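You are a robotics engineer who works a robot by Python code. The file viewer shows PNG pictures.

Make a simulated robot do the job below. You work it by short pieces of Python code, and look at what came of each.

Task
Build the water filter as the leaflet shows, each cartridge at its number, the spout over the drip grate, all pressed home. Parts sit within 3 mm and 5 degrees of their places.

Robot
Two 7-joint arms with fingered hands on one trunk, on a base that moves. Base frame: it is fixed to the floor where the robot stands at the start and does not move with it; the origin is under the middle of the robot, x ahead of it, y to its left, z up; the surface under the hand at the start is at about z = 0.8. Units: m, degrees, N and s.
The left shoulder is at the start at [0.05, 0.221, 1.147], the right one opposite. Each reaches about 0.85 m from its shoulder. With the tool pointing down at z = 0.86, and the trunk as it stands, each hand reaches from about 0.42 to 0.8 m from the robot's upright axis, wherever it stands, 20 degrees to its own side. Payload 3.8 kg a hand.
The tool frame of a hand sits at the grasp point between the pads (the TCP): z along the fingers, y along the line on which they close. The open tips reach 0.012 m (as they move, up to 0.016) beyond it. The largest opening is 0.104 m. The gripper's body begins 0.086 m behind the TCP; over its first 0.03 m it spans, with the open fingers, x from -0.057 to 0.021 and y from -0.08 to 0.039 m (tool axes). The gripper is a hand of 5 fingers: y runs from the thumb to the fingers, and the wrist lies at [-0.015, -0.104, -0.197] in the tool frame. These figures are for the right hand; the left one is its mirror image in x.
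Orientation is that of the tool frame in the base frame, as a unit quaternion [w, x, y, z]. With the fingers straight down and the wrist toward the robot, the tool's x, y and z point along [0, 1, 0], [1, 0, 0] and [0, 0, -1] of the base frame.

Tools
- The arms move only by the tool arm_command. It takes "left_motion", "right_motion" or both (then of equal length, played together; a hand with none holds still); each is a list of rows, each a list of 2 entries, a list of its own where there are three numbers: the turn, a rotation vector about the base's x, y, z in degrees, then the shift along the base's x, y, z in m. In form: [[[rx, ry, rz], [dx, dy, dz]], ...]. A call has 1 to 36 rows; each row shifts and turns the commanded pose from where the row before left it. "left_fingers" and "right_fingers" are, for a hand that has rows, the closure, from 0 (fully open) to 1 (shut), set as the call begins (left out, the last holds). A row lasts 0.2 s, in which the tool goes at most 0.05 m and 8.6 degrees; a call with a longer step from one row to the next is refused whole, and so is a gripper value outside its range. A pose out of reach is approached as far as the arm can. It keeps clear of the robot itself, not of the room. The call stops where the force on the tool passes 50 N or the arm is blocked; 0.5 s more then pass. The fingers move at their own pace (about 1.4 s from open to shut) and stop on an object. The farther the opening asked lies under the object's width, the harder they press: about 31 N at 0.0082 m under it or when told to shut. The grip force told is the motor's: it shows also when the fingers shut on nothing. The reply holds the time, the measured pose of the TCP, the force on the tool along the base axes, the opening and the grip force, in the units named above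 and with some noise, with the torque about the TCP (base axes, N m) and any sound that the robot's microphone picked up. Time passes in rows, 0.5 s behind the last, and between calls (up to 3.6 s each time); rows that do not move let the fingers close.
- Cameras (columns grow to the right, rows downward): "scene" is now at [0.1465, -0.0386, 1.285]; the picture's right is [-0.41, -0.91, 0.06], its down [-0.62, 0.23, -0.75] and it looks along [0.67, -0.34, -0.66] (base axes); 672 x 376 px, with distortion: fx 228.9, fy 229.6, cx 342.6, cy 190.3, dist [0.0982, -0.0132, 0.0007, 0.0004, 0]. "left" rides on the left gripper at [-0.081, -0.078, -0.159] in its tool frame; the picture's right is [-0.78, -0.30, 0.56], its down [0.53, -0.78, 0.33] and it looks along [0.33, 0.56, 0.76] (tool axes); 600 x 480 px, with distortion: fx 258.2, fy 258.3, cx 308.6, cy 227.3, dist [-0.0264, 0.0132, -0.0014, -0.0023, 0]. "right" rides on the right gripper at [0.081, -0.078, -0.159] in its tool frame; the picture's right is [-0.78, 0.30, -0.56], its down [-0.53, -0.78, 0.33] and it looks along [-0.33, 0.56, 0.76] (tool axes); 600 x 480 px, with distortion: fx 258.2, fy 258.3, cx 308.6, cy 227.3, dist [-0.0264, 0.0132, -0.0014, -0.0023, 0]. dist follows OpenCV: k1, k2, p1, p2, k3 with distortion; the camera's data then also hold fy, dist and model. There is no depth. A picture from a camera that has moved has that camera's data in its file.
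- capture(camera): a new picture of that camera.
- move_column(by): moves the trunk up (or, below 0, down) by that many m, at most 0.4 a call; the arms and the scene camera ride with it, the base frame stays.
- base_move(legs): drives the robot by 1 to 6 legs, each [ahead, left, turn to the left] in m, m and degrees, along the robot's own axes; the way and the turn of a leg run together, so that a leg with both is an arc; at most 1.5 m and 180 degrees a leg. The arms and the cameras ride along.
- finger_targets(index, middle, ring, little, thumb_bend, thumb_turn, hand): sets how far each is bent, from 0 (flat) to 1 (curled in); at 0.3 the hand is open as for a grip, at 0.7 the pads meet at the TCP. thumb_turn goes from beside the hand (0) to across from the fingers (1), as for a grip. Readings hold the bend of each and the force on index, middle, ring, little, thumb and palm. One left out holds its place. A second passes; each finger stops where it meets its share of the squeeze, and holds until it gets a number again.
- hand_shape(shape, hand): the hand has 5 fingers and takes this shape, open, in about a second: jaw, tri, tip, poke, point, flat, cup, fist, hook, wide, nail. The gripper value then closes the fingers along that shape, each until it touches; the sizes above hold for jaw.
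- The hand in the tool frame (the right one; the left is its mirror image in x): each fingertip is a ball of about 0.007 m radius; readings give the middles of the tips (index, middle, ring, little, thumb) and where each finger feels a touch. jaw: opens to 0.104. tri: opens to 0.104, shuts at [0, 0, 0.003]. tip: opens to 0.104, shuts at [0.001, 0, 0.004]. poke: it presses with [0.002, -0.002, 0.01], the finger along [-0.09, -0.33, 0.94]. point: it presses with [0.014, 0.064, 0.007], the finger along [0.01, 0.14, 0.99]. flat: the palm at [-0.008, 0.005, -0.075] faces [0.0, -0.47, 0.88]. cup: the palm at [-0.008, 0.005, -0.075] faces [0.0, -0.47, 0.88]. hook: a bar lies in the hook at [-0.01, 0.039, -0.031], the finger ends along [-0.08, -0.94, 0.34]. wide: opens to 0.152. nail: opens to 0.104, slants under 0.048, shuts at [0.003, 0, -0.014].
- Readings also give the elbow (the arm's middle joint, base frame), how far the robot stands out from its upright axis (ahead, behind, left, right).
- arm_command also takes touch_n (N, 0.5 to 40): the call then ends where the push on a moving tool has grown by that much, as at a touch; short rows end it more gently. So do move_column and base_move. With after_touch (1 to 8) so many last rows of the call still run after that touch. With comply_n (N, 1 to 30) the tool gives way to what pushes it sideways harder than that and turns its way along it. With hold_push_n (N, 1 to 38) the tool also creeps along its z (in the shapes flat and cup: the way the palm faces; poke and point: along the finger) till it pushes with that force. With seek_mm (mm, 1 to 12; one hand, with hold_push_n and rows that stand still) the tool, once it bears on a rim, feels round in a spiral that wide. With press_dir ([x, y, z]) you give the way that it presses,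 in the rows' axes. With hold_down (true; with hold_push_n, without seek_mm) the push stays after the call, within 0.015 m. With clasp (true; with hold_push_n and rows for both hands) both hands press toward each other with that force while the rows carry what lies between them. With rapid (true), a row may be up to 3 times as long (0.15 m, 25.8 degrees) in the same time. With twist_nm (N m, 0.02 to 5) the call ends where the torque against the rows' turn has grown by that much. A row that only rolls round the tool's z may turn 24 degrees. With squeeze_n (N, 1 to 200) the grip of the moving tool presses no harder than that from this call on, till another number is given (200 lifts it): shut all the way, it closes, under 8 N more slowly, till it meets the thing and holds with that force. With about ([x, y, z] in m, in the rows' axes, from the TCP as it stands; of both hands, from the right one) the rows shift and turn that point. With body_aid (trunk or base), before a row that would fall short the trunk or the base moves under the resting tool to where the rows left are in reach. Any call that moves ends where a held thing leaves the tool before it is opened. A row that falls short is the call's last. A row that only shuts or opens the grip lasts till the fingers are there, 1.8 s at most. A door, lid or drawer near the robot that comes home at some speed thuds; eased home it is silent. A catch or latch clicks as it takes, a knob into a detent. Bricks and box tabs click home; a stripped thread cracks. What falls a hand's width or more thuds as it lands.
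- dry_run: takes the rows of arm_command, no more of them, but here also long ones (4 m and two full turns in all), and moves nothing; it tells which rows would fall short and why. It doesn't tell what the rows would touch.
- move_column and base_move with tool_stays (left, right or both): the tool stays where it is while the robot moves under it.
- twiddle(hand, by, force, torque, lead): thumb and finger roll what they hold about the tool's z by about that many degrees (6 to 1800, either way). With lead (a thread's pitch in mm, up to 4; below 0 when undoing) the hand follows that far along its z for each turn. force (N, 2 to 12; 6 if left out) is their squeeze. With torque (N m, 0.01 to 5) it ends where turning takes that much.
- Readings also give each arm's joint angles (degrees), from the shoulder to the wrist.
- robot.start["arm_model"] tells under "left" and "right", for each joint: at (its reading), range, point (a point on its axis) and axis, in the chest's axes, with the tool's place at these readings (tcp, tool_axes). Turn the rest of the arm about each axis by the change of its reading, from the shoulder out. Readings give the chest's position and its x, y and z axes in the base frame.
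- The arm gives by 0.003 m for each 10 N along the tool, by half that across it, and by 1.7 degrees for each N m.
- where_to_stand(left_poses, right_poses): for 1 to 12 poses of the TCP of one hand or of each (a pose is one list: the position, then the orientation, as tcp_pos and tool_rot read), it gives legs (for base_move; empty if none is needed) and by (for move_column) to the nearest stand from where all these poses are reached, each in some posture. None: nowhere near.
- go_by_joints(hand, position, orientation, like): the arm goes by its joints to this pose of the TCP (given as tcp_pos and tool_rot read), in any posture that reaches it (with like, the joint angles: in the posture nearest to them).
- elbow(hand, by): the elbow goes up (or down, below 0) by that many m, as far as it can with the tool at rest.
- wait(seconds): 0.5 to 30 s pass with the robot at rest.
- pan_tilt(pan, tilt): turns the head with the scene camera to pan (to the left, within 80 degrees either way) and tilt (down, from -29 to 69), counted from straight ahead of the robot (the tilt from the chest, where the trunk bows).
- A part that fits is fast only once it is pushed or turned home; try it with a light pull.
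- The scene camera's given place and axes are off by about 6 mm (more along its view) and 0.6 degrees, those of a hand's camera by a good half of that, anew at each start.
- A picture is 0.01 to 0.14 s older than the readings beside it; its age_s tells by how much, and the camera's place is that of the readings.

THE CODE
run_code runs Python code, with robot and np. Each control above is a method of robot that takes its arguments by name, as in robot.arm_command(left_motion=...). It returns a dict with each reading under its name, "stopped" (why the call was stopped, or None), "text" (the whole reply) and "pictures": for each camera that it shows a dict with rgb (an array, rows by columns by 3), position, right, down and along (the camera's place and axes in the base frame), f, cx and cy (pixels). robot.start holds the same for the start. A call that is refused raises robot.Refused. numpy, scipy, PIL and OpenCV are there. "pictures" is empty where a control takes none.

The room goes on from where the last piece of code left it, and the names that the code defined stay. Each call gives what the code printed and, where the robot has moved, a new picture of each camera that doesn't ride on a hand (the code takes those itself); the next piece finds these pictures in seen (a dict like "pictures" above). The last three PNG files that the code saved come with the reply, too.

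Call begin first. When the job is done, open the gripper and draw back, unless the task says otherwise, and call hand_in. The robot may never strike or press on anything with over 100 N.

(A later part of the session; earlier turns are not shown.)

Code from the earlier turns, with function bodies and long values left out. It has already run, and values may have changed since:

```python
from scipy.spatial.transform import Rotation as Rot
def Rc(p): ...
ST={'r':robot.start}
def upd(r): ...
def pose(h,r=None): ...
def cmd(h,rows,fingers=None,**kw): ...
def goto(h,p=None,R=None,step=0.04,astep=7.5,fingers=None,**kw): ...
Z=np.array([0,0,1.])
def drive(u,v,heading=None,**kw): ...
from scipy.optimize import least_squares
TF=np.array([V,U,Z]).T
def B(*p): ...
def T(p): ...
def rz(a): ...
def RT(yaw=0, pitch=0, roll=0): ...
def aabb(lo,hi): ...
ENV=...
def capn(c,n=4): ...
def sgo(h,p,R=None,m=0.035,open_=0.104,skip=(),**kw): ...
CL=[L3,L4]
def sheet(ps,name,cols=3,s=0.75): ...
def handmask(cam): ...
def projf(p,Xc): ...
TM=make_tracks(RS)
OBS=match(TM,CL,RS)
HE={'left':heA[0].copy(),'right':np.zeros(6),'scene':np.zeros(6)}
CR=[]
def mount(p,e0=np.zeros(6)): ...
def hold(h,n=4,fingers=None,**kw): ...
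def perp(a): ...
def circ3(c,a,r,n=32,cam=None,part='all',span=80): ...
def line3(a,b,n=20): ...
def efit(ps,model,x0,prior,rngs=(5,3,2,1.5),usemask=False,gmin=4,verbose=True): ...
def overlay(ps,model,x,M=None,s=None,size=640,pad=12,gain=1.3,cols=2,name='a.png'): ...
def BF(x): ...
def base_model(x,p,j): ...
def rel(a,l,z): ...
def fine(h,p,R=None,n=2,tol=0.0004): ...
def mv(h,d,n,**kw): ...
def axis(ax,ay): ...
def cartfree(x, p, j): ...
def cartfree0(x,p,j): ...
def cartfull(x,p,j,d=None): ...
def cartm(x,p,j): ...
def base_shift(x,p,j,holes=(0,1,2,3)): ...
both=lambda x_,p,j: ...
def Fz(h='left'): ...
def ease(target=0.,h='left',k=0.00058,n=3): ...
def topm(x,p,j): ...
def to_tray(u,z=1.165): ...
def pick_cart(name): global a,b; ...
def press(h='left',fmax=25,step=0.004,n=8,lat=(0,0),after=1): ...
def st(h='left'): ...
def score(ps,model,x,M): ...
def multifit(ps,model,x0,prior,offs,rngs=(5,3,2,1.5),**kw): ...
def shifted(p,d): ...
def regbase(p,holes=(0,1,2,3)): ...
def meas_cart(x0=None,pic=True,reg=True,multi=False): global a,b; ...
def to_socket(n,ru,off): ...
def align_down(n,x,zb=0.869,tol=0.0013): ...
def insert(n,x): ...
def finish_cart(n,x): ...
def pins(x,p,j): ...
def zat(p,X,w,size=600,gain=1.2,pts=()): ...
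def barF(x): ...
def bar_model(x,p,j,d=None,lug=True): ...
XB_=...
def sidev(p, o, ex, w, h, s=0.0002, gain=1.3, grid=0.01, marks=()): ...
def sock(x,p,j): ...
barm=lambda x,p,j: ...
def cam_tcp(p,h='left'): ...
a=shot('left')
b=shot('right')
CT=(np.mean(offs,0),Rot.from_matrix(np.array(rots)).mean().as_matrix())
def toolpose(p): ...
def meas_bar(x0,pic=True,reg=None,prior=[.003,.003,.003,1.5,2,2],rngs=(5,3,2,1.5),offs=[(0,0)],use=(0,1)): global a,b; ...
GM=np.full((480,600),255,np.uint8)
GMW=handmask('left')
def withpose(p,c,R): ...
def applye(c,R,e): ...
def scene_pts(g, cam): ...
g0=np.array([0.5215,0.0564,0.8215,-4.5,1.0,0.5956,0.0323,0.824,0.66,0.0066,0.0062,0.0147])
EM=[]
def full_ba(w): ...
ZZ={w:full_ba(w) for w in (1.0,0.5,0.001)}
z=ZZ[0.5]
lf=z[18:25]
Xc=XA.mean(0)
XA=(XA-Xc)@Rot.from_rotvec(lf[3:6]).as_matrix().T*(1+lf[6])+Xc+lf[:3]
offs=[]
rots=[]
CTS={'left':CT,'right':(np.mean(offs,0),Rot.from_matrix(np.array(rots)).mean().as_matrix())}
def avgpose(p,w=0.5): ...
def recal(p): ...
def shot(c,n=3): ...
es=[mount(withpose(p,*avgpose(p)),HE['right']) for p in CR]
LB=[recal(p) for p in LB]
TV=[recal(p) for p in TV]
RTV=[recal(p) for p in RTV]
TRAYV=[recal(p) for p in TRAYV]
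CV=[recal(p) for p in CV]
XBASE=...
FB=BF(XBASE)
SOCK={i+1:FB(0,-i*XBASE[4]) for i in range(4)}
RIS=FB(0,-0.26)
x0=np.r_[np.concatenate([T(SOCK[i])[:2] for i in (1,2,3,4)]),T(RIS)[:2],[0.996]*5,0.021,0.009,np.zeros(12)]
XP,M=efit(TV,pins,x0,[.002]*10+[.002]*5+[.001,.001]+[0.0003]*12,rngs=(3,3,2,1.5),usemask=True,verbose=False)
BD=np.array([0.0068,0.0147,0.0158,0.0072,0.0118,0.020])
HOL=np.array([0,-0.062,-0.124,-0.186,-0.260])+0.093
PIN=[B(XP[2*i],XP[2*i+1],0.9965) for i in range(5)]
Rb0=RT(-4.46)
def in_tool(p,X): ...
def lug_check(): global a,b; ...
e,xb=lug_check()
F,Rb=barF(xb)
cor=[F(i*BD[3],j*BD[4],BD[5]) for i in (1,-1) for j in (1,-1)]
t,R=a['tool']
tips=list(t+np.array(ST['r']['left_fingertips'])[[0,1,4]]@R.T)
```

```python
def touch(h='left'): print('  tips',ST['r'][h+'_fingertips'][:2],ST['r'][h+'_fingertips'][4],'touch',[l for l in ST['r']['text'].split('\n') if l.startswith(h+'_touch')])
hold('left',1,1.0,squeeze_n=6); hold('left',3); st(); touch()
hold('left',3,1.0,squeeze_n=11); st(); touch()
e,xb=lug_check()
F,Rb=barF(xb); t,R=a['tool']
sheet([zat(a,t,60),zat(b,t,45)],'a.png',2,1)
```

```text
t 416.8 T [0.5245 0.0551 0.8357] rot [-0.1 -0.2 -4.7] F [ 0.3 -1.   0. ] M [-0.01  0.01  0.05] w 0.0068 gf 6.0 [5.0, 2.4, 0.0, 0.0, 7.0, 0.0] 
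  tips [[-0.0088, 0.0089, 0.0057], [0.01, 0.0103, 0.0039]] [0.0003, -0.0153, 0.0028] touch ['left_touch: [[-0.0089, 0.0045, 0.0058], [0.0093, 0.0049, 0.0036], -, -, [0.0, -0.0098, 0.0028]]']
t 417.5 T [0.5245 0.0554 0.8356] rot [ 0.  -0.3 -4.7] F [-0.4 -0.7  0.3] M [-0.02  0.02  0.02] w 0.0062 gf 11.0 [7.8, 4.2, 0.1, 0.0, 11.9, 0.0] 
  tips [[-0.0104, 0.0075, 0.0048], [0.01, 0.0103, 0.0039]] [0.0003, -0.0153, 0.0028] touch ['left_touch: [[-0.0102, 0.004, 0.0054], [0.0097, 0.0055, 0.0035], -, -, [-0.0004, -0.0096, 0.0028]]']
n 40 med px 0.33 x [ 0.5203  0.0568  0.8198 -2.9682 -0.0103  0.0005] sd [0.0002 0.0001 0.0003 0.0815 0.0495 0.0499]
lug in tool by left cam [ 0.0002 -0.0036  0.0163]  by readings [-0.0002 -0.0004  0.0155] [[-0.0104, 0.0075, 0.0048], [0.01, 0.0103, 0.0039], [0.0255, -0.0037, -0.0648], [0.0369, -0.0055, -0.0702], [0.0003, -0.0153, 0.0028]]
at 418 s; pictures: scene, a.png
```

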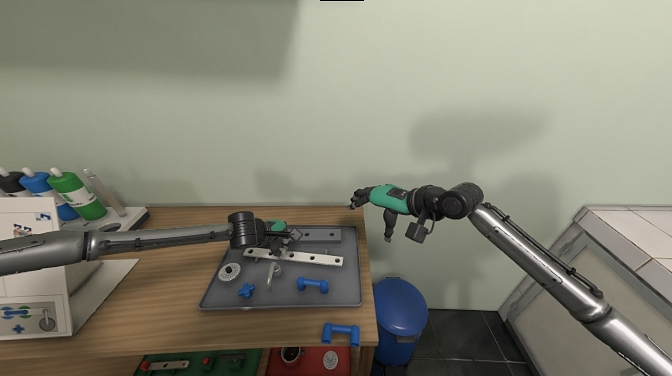

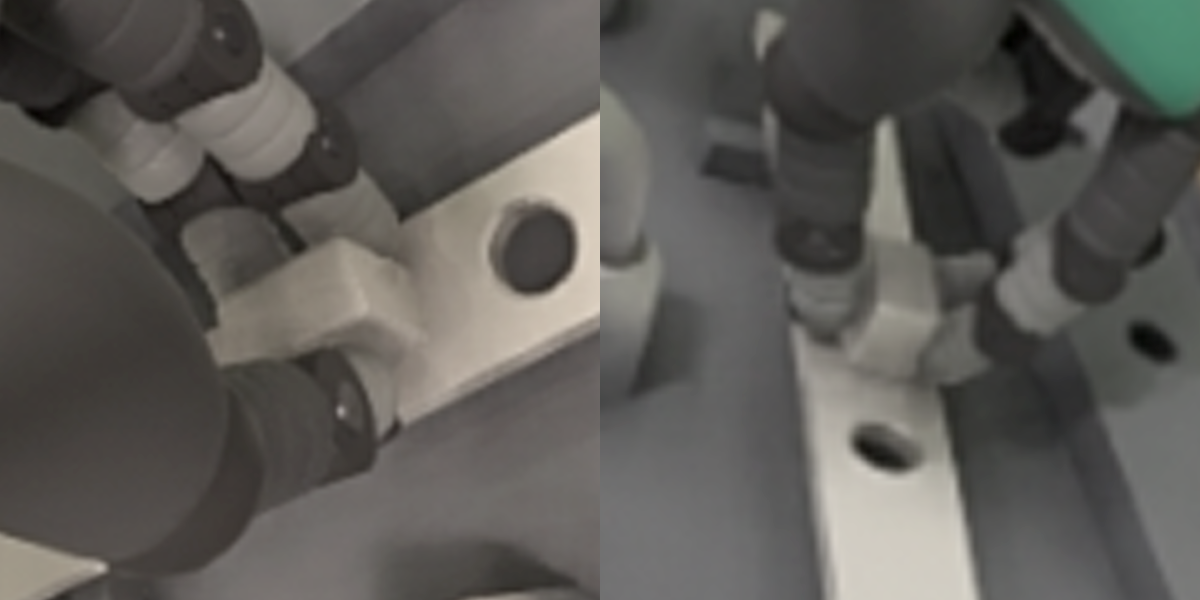

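```python
x=meas_bar([0.5205,0.0565,0.8205,-8,0,0],prior=[.003,.003,.002,3,.3,3],offs=[(0,0,0,d) for d in (-3,0,3)],pic=False)
for i in range(2):
    upd(robot.wait(seconds=2)); st(); touch()
    x=meas_bar(x,prior=[.003,.003,.002,3,.3,3],pic=(i==1))
```

```text
score 164 of 344 x [ 0.5205  0.0567  0.8216 -7.1881  0.2753 -2.2266]
t 419.5 T [0.5243 0.0551 0.8354] rot [-0.  -0.1 -4.7] F [-0.2  0.1  0.4] M [-0.    0.01 -0.04] w 0.0073 gf 11.3 [7.6, 4.4, 0.0, 0.1, 12.1, 0.1] 
  tips [[-0.0081, 0.0074, 0.0033], [0.01, 0.0103, 0.0039]] [0.0003, -0.0153, 0.0028] touch ['left_touch: [[-0.0081, 0.0046, 0.0036], [0.009, 0.0049, 0.0045], -, -, [0.0003, -0.0103, 0.003]]']
score 168 of 344 x [ 0.5204  0.0571  0.8216 -7.2791  0.253  -2.5569]
t 421.5 T [0.5244 0.0552 0.8354] rot [ 0.  -0.3 -4.7] F [ 1.1  0.6 -0.6] M [ 0.    0.   -0.01] w 0.0073 gf 11.1 [7.6, 4.5, 0.0, 0.1, 12.3, 0.1] 
  tips [[-0.0081, 0.0074, 0.0033], [0.01, 0.0103, 0.0039]] [0.0003, -0.0153, 0.0028] touch ['left_touch: [[-0.0078, 0.0034, 0.0047], [0.009, 0.0057, 0.0036], -, -, [-0.0001, -0.0099, 0.0023]]']
score 167 of 344 x [ 0.5205  0.0571  0.8215 -7.2895  0.2745 -2.6931]
at 422 s; pictures: scene, a.png
```

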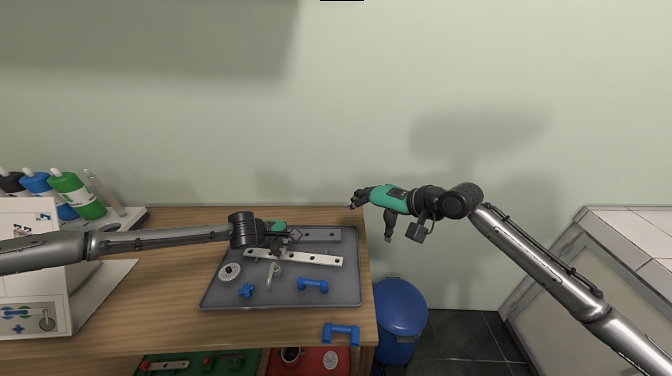

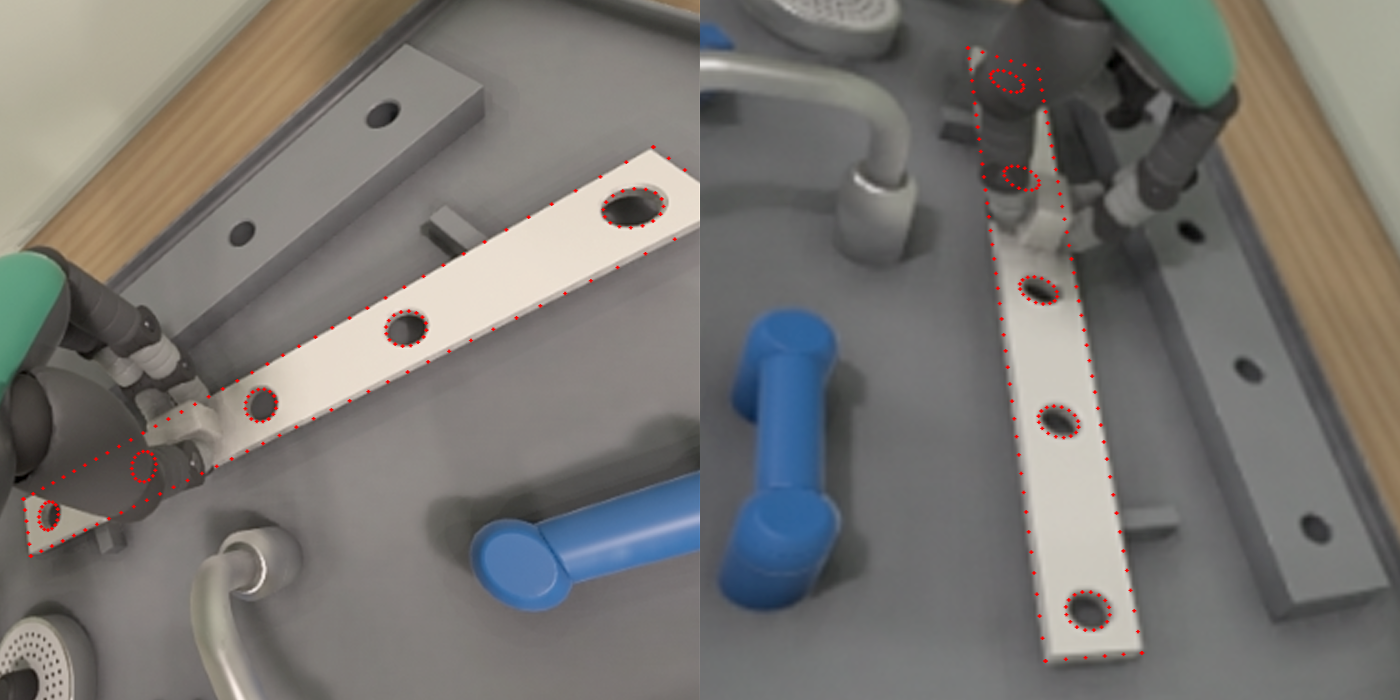

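```python
mv('left',[0,0,0.012],6); st(); touch()
x[2]+=0.012
for i in range(3):
    x=meas_bar(x,prior=[.003,.003,.002,3,3,3],pic=(i==2),offs=[(0,0,0,0,d) for d in ((0,2,4) if i==0 else (0,))])
    if i<2: upd(robot.wait(seconds=3)); st()
```

```text
t 423.1 T [0.5244 0.0573 0.8491] rot [ 0.  -0.3 -4.7] F [0.7 0.7 0.5] M [ 0.03  0.   -0.01] w 0.0074 gf 11.4 [7.5, 4.5, 0.0, 0.1, 12.1, 0.0] 
  tips [[-0.0078, 0.0093, 0.0034], [0.01, 0.0103, 0.0039]] [0.0003, -0.0153, 0.0028] touch ['left_touch: [[-0.0081, 0.0044, 0.004], [0.0095, 0.005, 0.0044], -, -, [0.0, -0.0094, 0.002]]']
score 183 of 344 x [ 0.5206  0.0587  0.8342 -6.6561  2.3709 -3.4107]
t 426.1 T [0.5244 0.0573 0.8489] rot [-0.  -0.1 -4.7] F [-0.8 -0.3 -0.3] M [ 0.04 -0.03 -0.02] w 0.0072 gf 10.8 [7.5, 3.5, 0.0, 0.0, 11.1, 0.0] 
score 188 of 344 x [ 0.5203  0.0587  0.8341 -5.7408  2.5074 -3.6711]
t 429.1 T [0.5244 0.0572 0.8489] rot [-0.  -0.1 -4.7] F [-0.4  0.3 -0.7] M [ 0.01  0.01 -0.02] w 0.0073 gf 10.5 [7.1, 4.2, 0.0, 0.1, 11.2, 0.0] 
score 180 of 344 x [ 0.5205  0.059   0.8339 -7.1646  2.156  -3.0406]
at 429 s; pictures: scene, a.png
```

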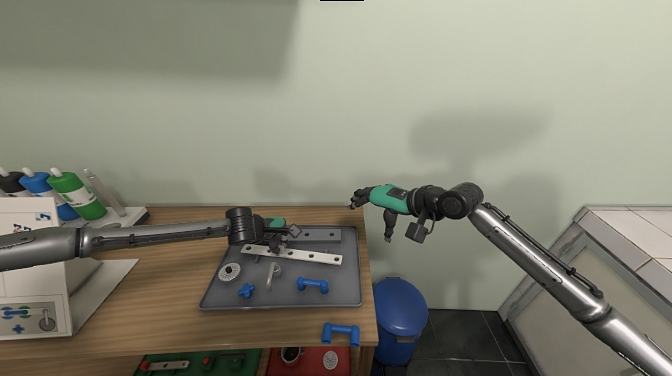

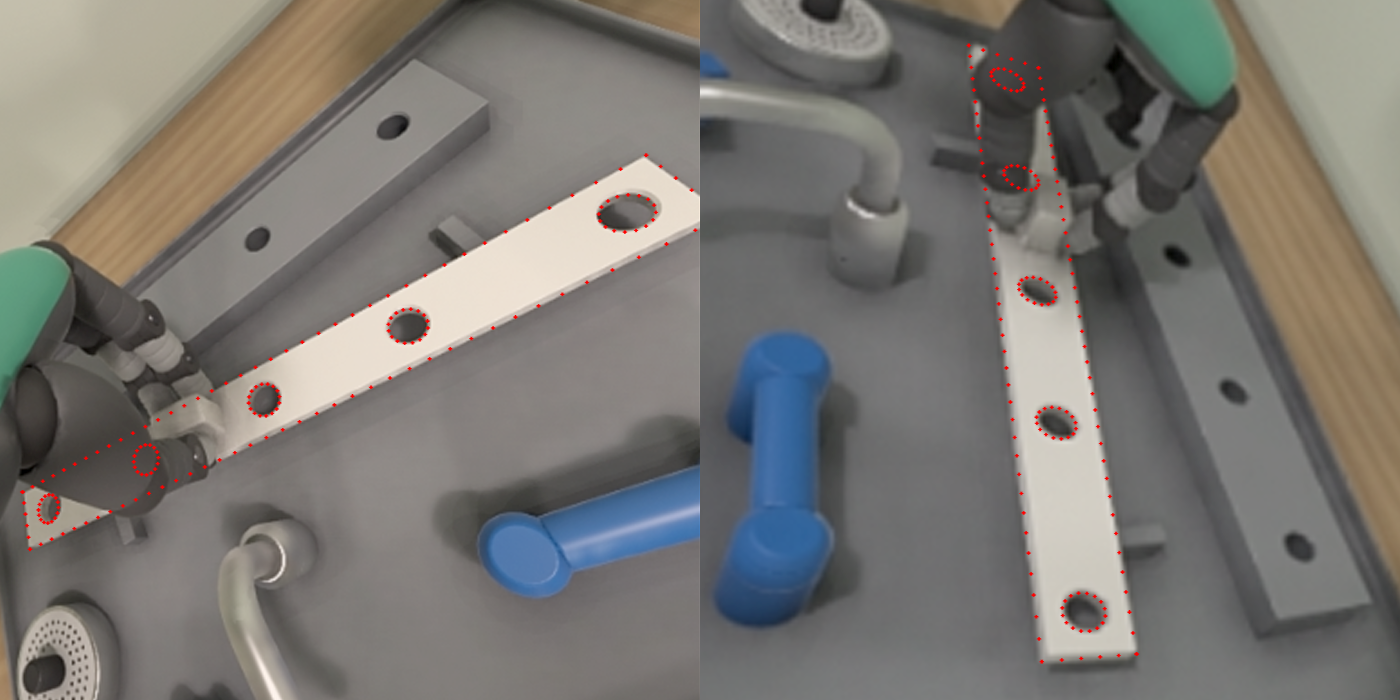

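```python
mv('left',[0.005,0,0.07],5); st()
sgo('right',rel(0.50,-0.24,1.11),RT(50,25))
goto('left',B(0.595,0.07,1.11),RT(3),step=0.025); st(); print(ST['r']['left_joint angles'],T(ST['r']['left_elbow']))
drive(0.45,-0.03,-48); st(); print(T(ST['r']['left_elbow']),ST['r']['stands out'])
def bar_guess(x,old):
    # move the bar pose x along with the hand since pose old
    t0,R0_=old; t1,R1=pose('left'); D=R1@R0_.T; F,Rb=barF(x); o=t1+D@(B(x[:3])-t0)
    e=Rot.from_matrix(TF.T@D@Rb).as_euler('ZXY',degrees=True); return np.r_[T(o),e]
x=bar_guess(x,a['tool']); print(x)
x=meas_bar(x,prior=[.002,.002,.002,2,2,3],use=(0,),offs=[(0,0,0,d) for d in (-1.5,0,1.5)],pic=False)
overlay([a],barm,x,None,size=700); print(in_tool(a,B(x[:3])))
```

```text
t 430.7 T [0.5297 0.0581 0.9197] rot [-0.   0.3 -4.8] F [ 0.4  0.  -1.5] M [-0.01 -0.03  0.  ] w 0.0073 gf 10.9 [7.2, 4.1, 0.0, 0.1, 11.3, 0.1] 
goto err [-0.0014  0.0003 -0.0031] 0.5
t 434.6 T [0.5938 0.0692 1.1069] rot [0.5 0.  3. ] F [ 0.8  0.2 -0.5] M [ 0.01 -0.01  0.03] w 0.0068 gf 10.7 [7.0, 4.1, 0.1, 0.0, 11.3, 0.0] 
[105.6, 41.7, -99.7, 84.9, 71.3, -65.0, 51.3] [0.2288 0.2768 1.3002]
base at [ 0.4594 -0.0271  0.    ] -48.3
t 438.6 T [0.5988 0.6393 1.1061] rot [0.3 0.1 2.3] F [-0.3  0.1  0.1] M [-0.02 -0.02 -0.03] w 0.0066 gf 10.8 [7.8, 3.3, 0.1, 0.0, 11.0, 0.0] 
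[0.2313 0.8452 1.3008] [0.674, 0.384, 0.467, 0.551]
[ 0.5952  0.6406  1.0917 -0.1861  2.4564 -2.8418]
score 73 of 172 x [ 0.594   0.6393  1.0921 -0.1068  4.2929 -2.2396]
[ 0.0006 -0.004   0.0143]
at 439 s; pictures: scene, a.png
```

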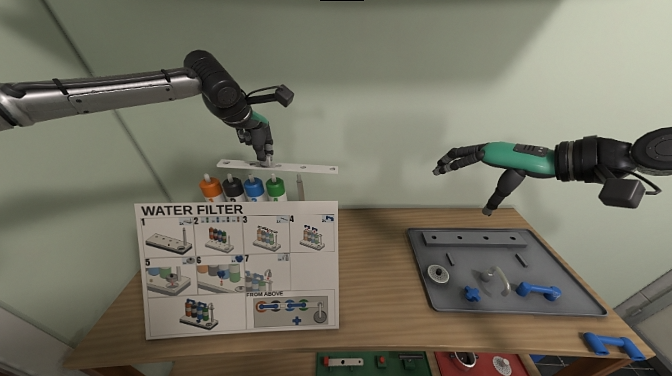

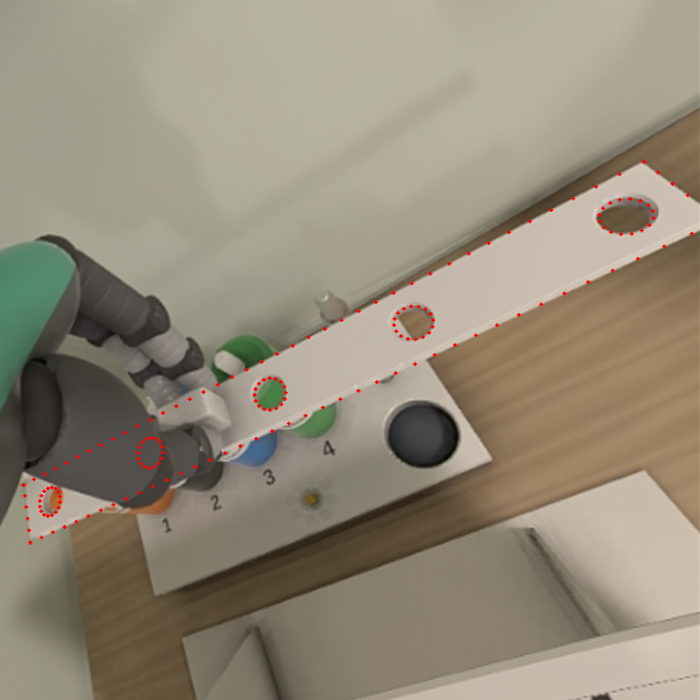

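```python
def servo(x,xd,n=None,g=1.0,h='left',**kw):
    # move hand so that the part at pose x (T pos, ZXY euler) goes to xd
    _,R0_=barF(x); _,R1=barF(xd); rv=g*Rot.from_matrix(R1@R0_.T).as_rotvec(degrees=True); D=Rot.from_rotvec(rv,degrees=True).as_matrix()
    t=pose(h)[0]; o=B(x[:3]); d=o+g*(B(xd[:3])-o)+D@(t-o)-t
    n=n or max(2,int(np.ceil(np.linalg.norm(d)/0.015)),int(np.ceil(np.linalg.norm(rv)/2)))
    return cmd(h,[[(rv/n).tolist(),(d/n).tolist()]]*n,**kw)
P5=np.array([T(p) for p in PIN]); print(P5)
LUG=np.array([0.6606,0.7424])
ENV['pins']=aabb([0.653,0.568,0.99],[0.668,0.842,1.022])
old=pose('left'); servo(x,np.r_[LUG,1.09,0.6,2,0]); x=bar_guess(x,old); st()
old=pose('left'); servo(x,np.r_[LUG,1.048,0.6,2,0]); x=bar_guess(x,old); st()
sgo('right',B(0.58,0.40,1.02),RT(55,32),m=0.03); upd(robot.wait(seconds=0.5))
def pinm(x,p,j,which=(0,1,2,3,4)):
    xx=np.r_[XP[:17],x[:3]]; L=pins(xx,p,0); return sum([L[5*i:5*i+5] if i<4 else L[20:] for i in which],[])
def regtop(p):
    xs,_=efit([p],lambda x,p,j:pinm(x,p,j)+base_shift(x,p,j,()),[0,0,0],[.0007,.0007,.0007],rngs=(2,1.5,1.5),usemask=True,verbose=False)
    print('  reg',p['cam'],(xs*1e3).round(1),end=''); return shifted(p,-xs)
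x=meas_bar(x,prior=[.002,.002,.002,2,2,3],reg=regtop,offs=[(0,0,0,d) for d in (-1.5,0,1.5)])
def holes_err(x):
    F,Rb=barF(x); return np.array([T(F(0,h,-0.006))-T(p) for h,p in zip(HOL,PIN)])
print(holes_err(x)*1e3); sheet([a,b],'b.png',2,1.1)
```

```text
[[0.6604 0.8353 0.9965]
 [0.6609 0.773  0.9965]
 [0.6599 0.7123 0.9965]
 [0.6612 0.65   0.9965]
 [0.6629 0.576  0.9965]]
t 440.9 T [0.666  0.7425 1.1041] rot [-2.4  2.   3.1] F [-0.7 -0.8 -0.9] M [ 0.01 -0.01 -0.01] w 0.0066 gf 11.2 [7.8, 3.1, 0.0, 0.0, 11.2, 0.0] 
t 441.9 T [0.6663 0.743  1.0607] rot [-1.8  2.8  3.1] F [-0.7 -0.2 -0.4] M [-0.01 -0.02 -0.01] w 0.0067 gf 10.8 [8.0, 3.5, 0.0, 0.0, 11.4, 0.0] 
  reg left [ 0.  -0.1  0.6]  reg right [-1.  -0.2  0. ]score 152 of 344 x [ 0.6613  0.7425  1.0435 -0.6268  1.0944 -7.6665]
[[ 2.7097  0.2547 42.8484]
 [ 1.5321  0.6184 41.6642]
 [ 1.9222 -0.7131 40.48  ]
 [-0.0649 -0.3229 39.2958]
 [-2.548  -0.3471 37.8824]]
at 444 s; pictures: scene, a.png, b.png
```

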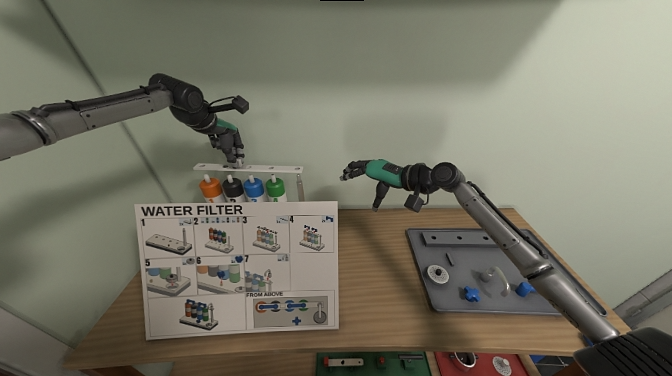

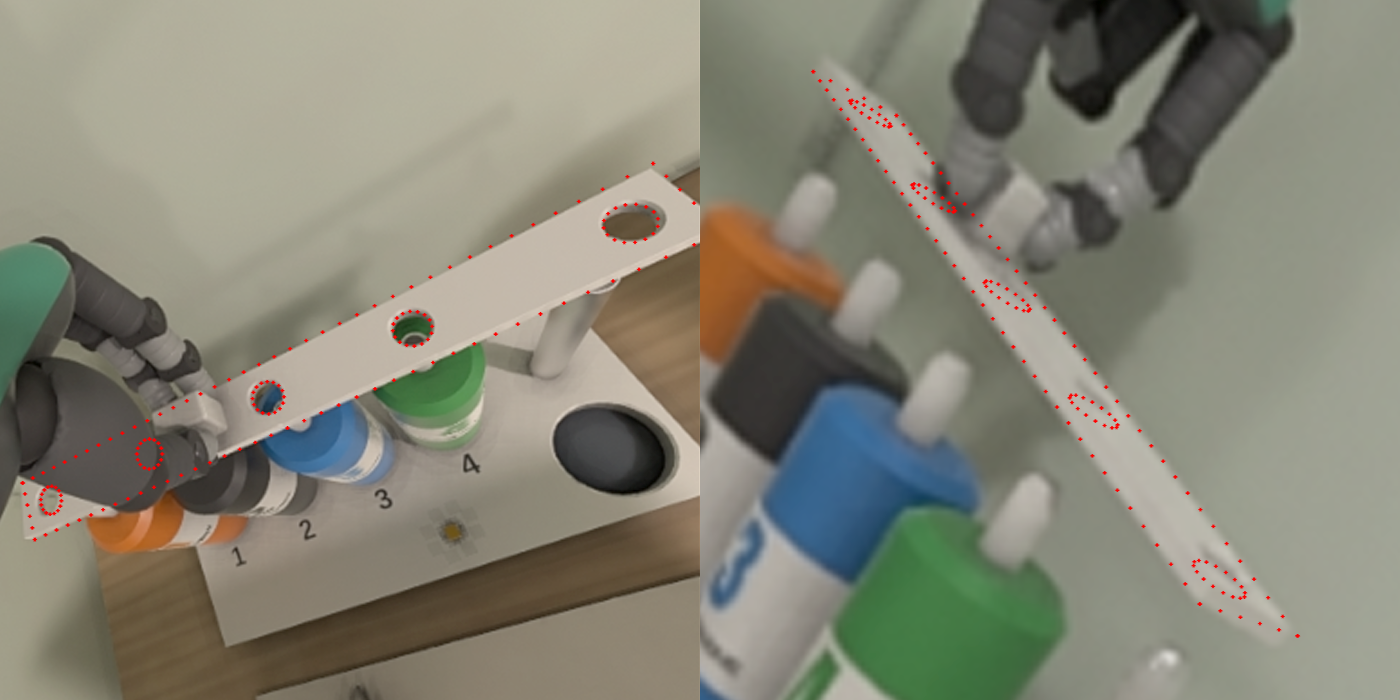

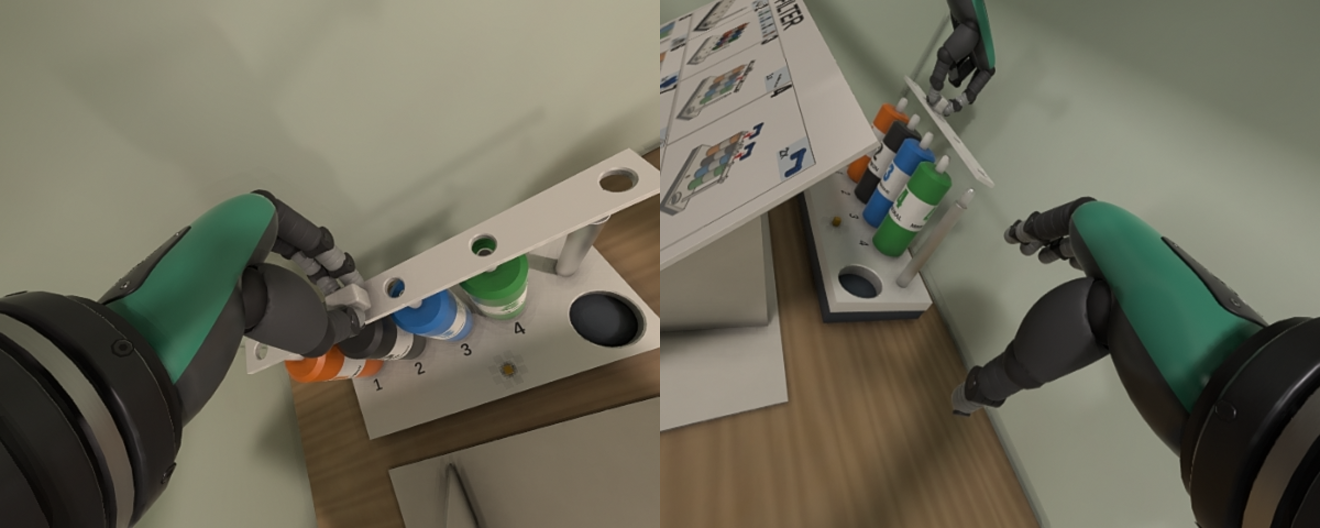

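```python
def bar2(x,p,j,d=None):
    d=x[6:] if d is None else d  # hole r, half width, end margin, thickness
    F,Rb=barF(x); hw=d[1]; l0=HOL[0]+d[2]; l1=HOL[4]-d[2]; th=d[3]; cl=Rb.T@(p['position']-F(0,0)); n=Rb[:,2]; L=[]
    if j==0 or p['cam']=='left' or cl[2]>0.1:
        for h in HOL: L+=[circ3(F(0,h),n,d[0],8,p,'near',65),circ3(F(0,h,-th),n,d[0],8,p,'far',50)]
    for s in (1,-1):
        zz=-th if s*cl[0]>hw else 0; L.append(line3(F(s*hw,l0,zz),F(s*hw,l1,zz),40))
    for l,s in ((l0,1),(l1,-1)):
        zz=-th if s*(cl[1]-l)>0 else 0; L.append(line3(F(-hw,l,zz),F(hw,l,zz),6))
    return L
x1,M=multifit([a,b],bar2,np.r_[x[:3]+[0,0,0.003],x[3],2,0,0.0068,0.015,0.016,0.005],[.002,.002,.002,2,2,3,.0003,.0003,.001,.001],[(0,0,0),(0,0,0.002),(0,0,0,1),(0,0,0,0,1)],usemask=True,rngs=(4,3,2,1.5))
overlay([a,b],bar2,x1,None,size=700);
```

```text
score 168 of 264 x [ 0.6611  0.7428  1.0464 -0.678   1.1569  2.2503  0.0073  0.014   0.0147  0.0055]
at 444 s; pictures: a.png
```

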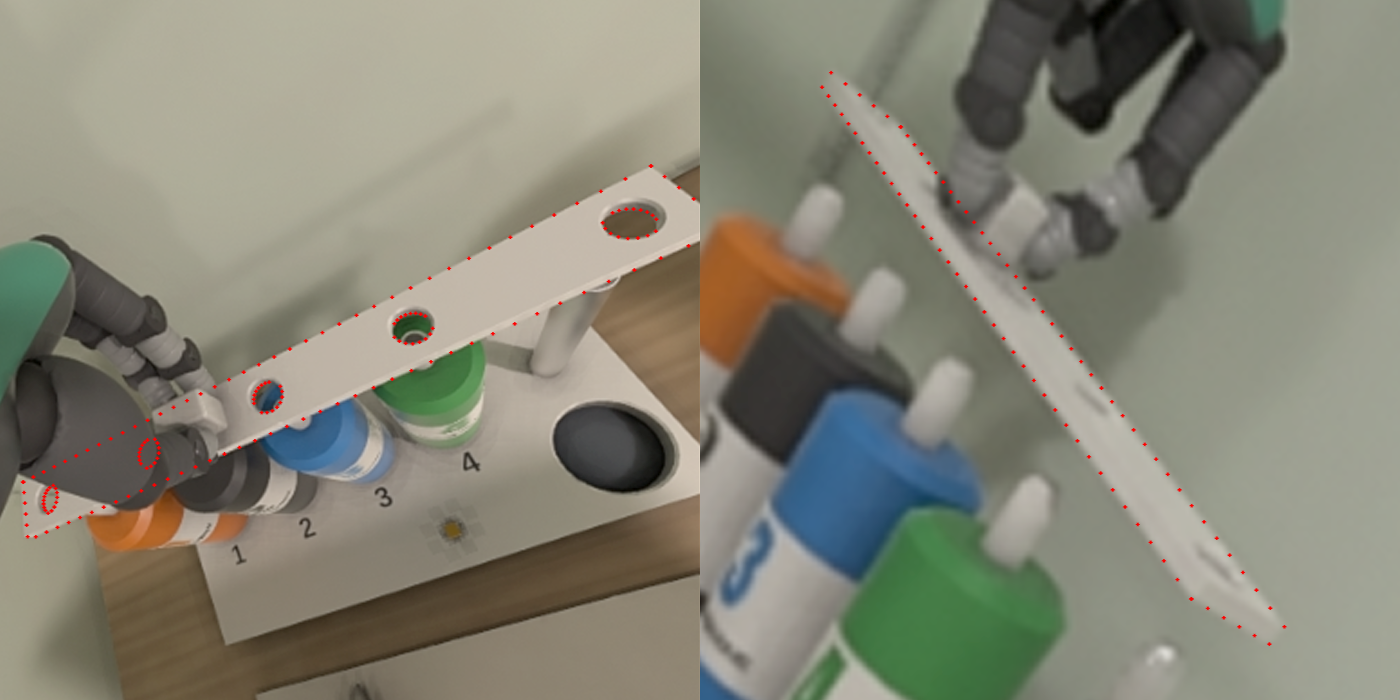

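```python
BD2=x1[6:].copy(); x=x1[:6].copy()
barm=lambda x,p,j: bar2(x,p,j,BD2)
XD=np.r_[0.6607,0.7425,1.033,0.5,0.8,0]
for i in range(4):
    old=pose('left'); servo(x,XD,g=1.0 if i==0 else 0.6); x=bar_guess(x,old)
    x=meas_bar(x,prior=[.002,.002,.002,2,2,2],reg=regtop,offs=[(0,0,0,d) for d in (-1,0,1)],rngs=(3,2,1.5))
    e=holes_err(x); print((e*1e3).round(1).tolist())
    if np.linalg.norm(e[:,:2],axis=1).max()<0.0016: break
st()
```

```text
reg left [0.3 0.7 0. ]  reg right [-1.  -0.5  0.9]score 165 of 264 x [ 0.6616  0.7418  1.0321  0.1658  0.6823 -0.2333]
[[0.9, -0.5, 30.7], [0.5, -0.1, 30.0], [1.8, -1.5, 29.2], [0.7, -1.1, 28.5], [-0.8, -1.1, 27.6]]
  reg left [0.6 0.4 0.1]  reg right [-1.1 -0.5  0.9]score 166 of 264 x [ 0.6616  0.7427  1.0325  0.827   0.6897 -0.2821]
[[-0.2, 0.4, 31.1], [0.2, 0.8, 30.4], [2.2, -0.5, 29.6], [1.8, -0.2, 28.9], [1.2, -0.2, 28.0]]
  reg left [0.2 0.7 0. ]  reg right [-1.1 -0.4  0.7]score 169 of 264 x [ 0.6612  0.7424  1.0336 -0.6383 -0.476   0.8421]
[[1.7, -0.0, 30.4], [0.5, 0.3, 30.9], [0.9, -1.0, 31.4], [-1.1, -0.6, 31.9], [-3.6, -0.7, 32.5]]
  reg left [-0.1 -0.3  0.1]  reg right [-1.  -0.3  0.6]score 166 of 264 x [0.6599 0.7414 1.0333 0.2935 0.3378 0.33  ]
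[[-1.0, -0.9, 31.3], [-1.2, -0.5, 30.9], [0.2, -1.9, 30.6], [-0.8, -1.5, 30.2], [-2.1, -1.6, 29.8]]
t 447.4 T [0.6631 0.7416 1.0499] rot [-1.3  0.   5. ] F [-0.3 -0.2 -0.4] M [ 0.01 -0.01  0.01] w 0.006 gf 10.7 [7.8, 3.2, 0.1, 0.0, 11.0, 0.0]
at 447 s; pictures: scene, a.png
```

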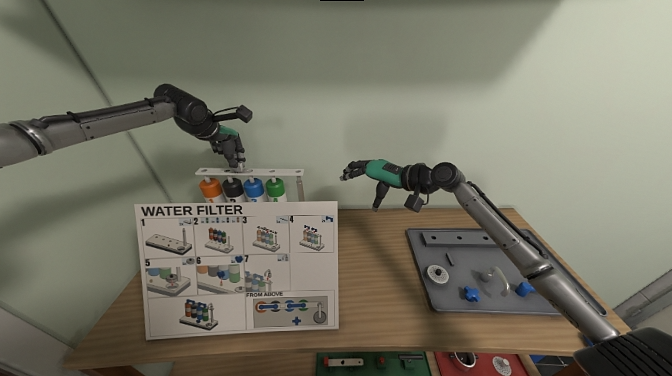

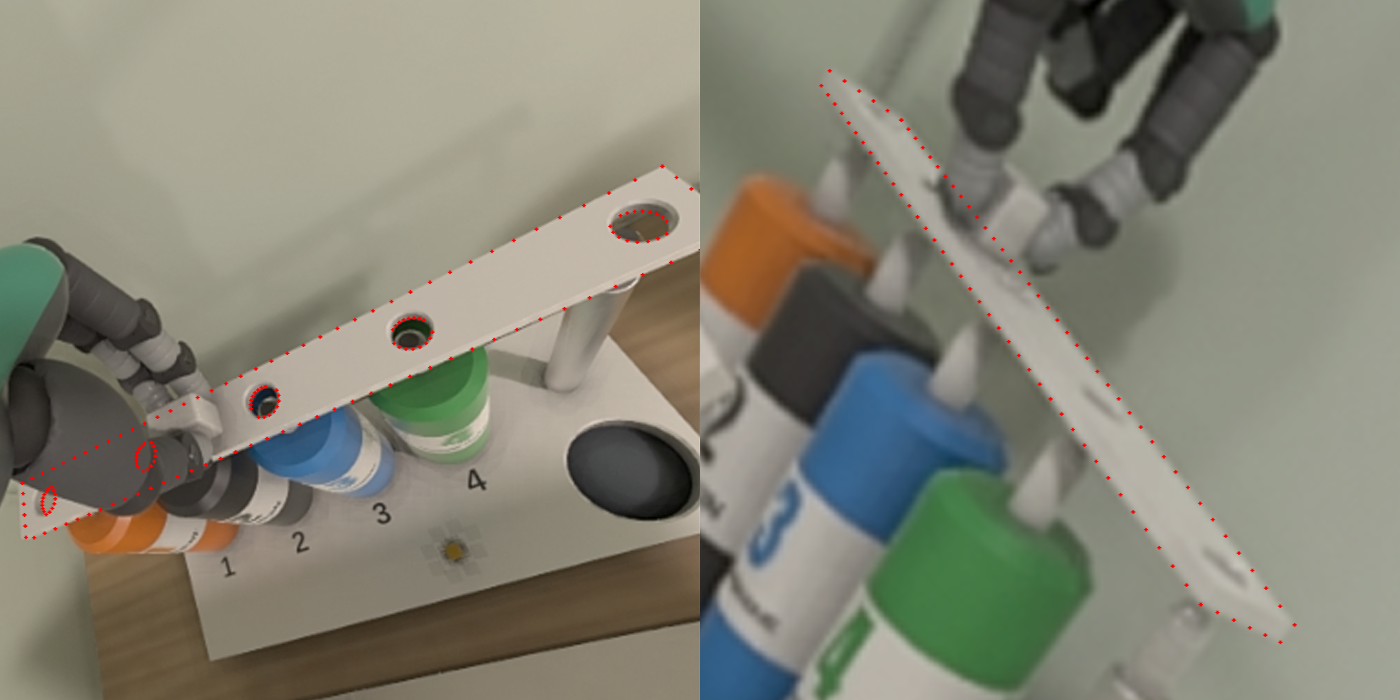

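```python
old=pose('left')
r=cmd('left',[[[0,0,0],B(0.0004,0.0005,-0.0015).tolist()]]*2+[[[0,0,0],[0,0,-0.0015]]]*8,touch_n=3); st(); x=bar_guess(x,old)
x=meas_bar(x,prior=[.002,.002,.002,2,2,2],reg=regtop,offs=[(0,0,0,0,d) for d in (-2,0,2)],rngs=(3,2,1.5)); print((holes_err(x)*1e3).round(1).tolist())
```

```text
t 449.7 T [0.6662 0.7431 1.0338] rot [-1.4  0.2  5. ] F [ 0.3  0.2 -0.9] M [ 0.01 -0.03  0.05] w 0.006 gf 10.9 [7.7, 3.1, 0.0, 0.0, 11.2, 0.0] 
  reg left [ 1.4  0.1 -1. ]  reg right [-0.1  1.  -1.5]score 147 of 264 x [0.661  0.7436 1.0206 0.2561 0.501  0.339 ]
[[0.1, 1.3, 18.9], [-0.1, 1.7, 18.4], [1.2, 0.3, 17.8], [0.2, 0.7, 17.3], [-1.2, 0.7, 16.6]]
at 450 s; pictures: scene, a.png
```

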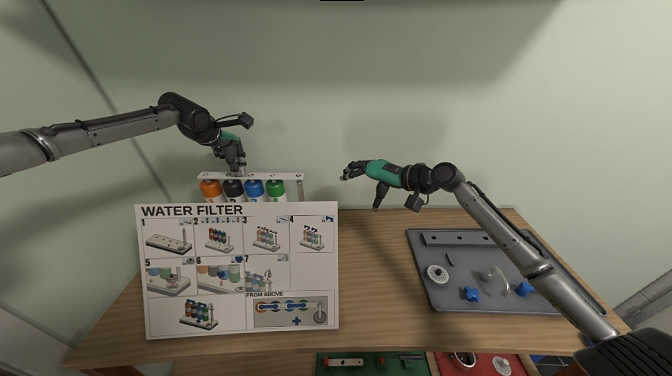

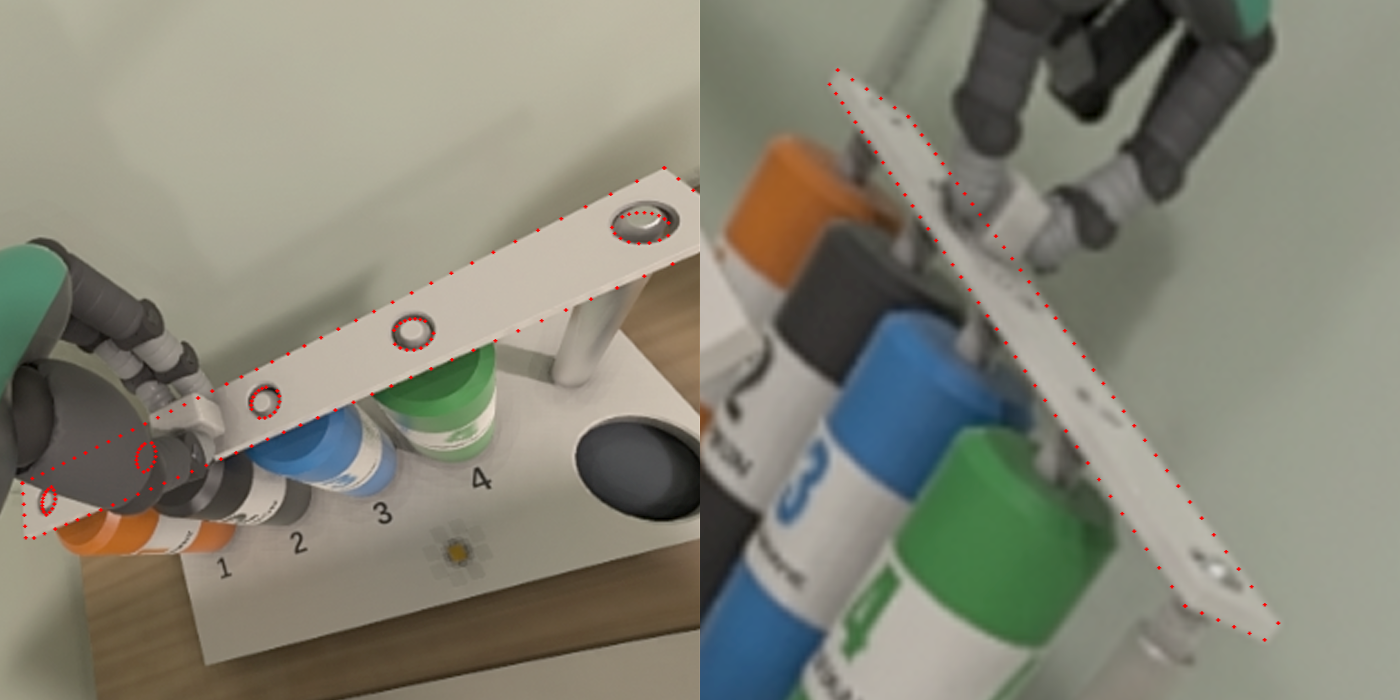

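```python
old=pose('left')
r=cmd('left',[[[0,0,0],B(0,-0.00005,-0.0015).tolist()]]*14,touch_n=5); st(); x=bar_guess(x,old)
x=meas_bar(x,prior=[.002,.002,.003,2,2,2],reg=regtop,offs=[(0,0,dz,0,d) for d in (-1.5,0,1.5) for dz in (0,0.002)],rngs=(3,2,1.5)); print((holes_err(x)*1e3).round(1).tolist())
```

```text
t 452.8 T [0.6643 0.7424 1.0161] rot [-1.4 -0.1  5. ] F [-0.  -0.5  2.2] M [ 0.01 -0.01 -0.02] w 0.0067 gf 11.8 [8.5, 3.6, 0.0, 0.0, 11.4, 0.0] 
  reg left [-0.3  0.5 -0.3]  reg right [-0.4  0.   1.1]Traceback (most recent call last):
  File "code53", line 11, in multifit
    x,M=efit(ps,model,xx,prior,rngs=rngs,verbose=False,**kw); sc=score(ps,model,x,M)
        ~~~~^^^^^^^^^^^^^^^^^^^^^^^^^^^^^^^^^^^^^^^^^^^^^^^^
  File "code33", line 44, in efit
    s_=least_squares(g_,(x-x0)/prior,max_nfev=20,diff_step=None); x=x0+s_.x*prior
  File "code33", line 43, in g_
    r=f(x0+z*prior); c=max(1,rg/1.5); return np.r_[np.sign(r)*c*np.sqrt(np.log1p((r/c)**2)),z]
  File "code33", line 41, in f
    return np.concatenate([(((pj(ps[j],cur(x,j)[0])-e)*nr).sum(1)[ok])/0.4 for j,(e,nr,ok) in enumerate(M)])
                              ~~~~~~~~~~~~~~~~~~~~~^~
ValueError: operands could not be broadcast together with shapes (172,2) (92,2)
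at 453 s; pictures: scene
```

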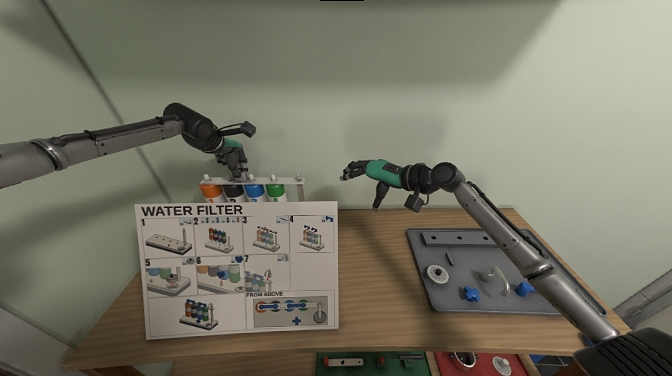

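```python
def bar3(x,p,j): return bar2(x,p,0,BD2)[10:]
barm=bar3
x,M=multifit([a,b],barm,np.r_[0.661,0.743,1.003,0.4,0.3,0],[.002,.001,.003,2,2,2],[(0,0,dz,0,d) for d in (-1,0,1) for dz in (0,0.002)],rngs=(3,2,1.5),usemask=True); print((holes_err(x)*1e3).round(1).tolist())
overlay([a,b],barm,x,None,size=700);
```

```text
score 114 of 184 x [ 0.6617  0.7428  0.9995  0.2759 -0.2101 -1.6438]
[[1.0, 0.4, -3.4], [0.8, 0.7, -3.1], [2.1, -0.6, -2.9], [1.1, -0.2, -2.7], [-0.2, -0.3, -2.4]]
at 453 s; pictures: a.png
```

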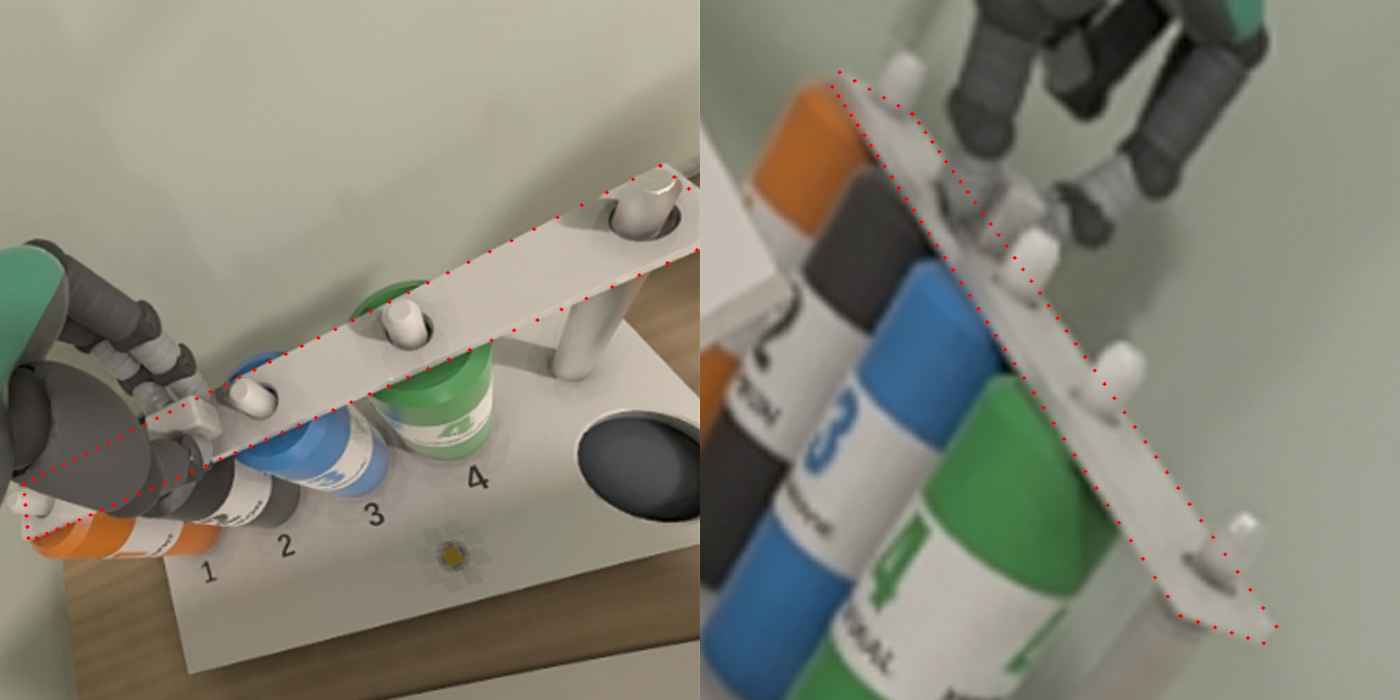

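```python
sn=press(fmax=17,step=0.004,n=10)
x=meas_bar(x,prior=[.002,.001,.003,2,2,2],reg=regtop,rngs=(3,2,1.5)); print((holes_err(x)*1e3).round(1).tolist())
```

```text
t 453.9 T [0.6647 0.7427 1.0156] rot [-1.4 -0.1  5. ] F [ 0.3 -1.3  7.7] M [-0.01  0.01 -0.02] w 0.0063 gf 11.2 [8.5, 3.8, 0.0, 0.0, 12.2, 0.0] 
t 455.0 T [0.6637 0.7416 1.0147] rot [-1.5 -0.3  5.2] F [ 0.3  0.4 12.7] M [-0.05  0.07 -0.01] w 0.0067 gf 10.9 [9.6, 3.8, 0.0, 0.0, 12.8, 0.0] 
t 456.0 T [0.6642 0.7415 1.0133] rot [-1.6 -0.6  5. ] F [ 0.6 -0.3 16.5] M [0.01 0.01 0.05] w 0.007 gf 11.2 [8.8, 7.0, 0.0, 0.1, 13.4, 0.1] 
t 457.0 T [0.6647 0.7405 1.0134] rot [-1.5 -0.8  5. ] F [ 0.1  1.4 21.4] M [-0.03 -0.02  0.04] w 0.0073 gf 11.0 [18.1, 5.6, 0.1, 0.0, 15.4, 0.0] 
  reg left [ 0.2 -0.6 -0.2]  reg right [-0.1  0.  -0.1]score 117 of 184 x [ 0.6607  0.743   1.0014  0.8001  0.0384 -0.946 ]
[[-0.9, 0.6, -1.0], [-0.6, 1.0, -1.1], [1.4, -0.4, -1.1], [0.9, 0.0, -1.2], [0.3, -0.0, -1.2]]
at 457 s; pictures: scene, a.png
```

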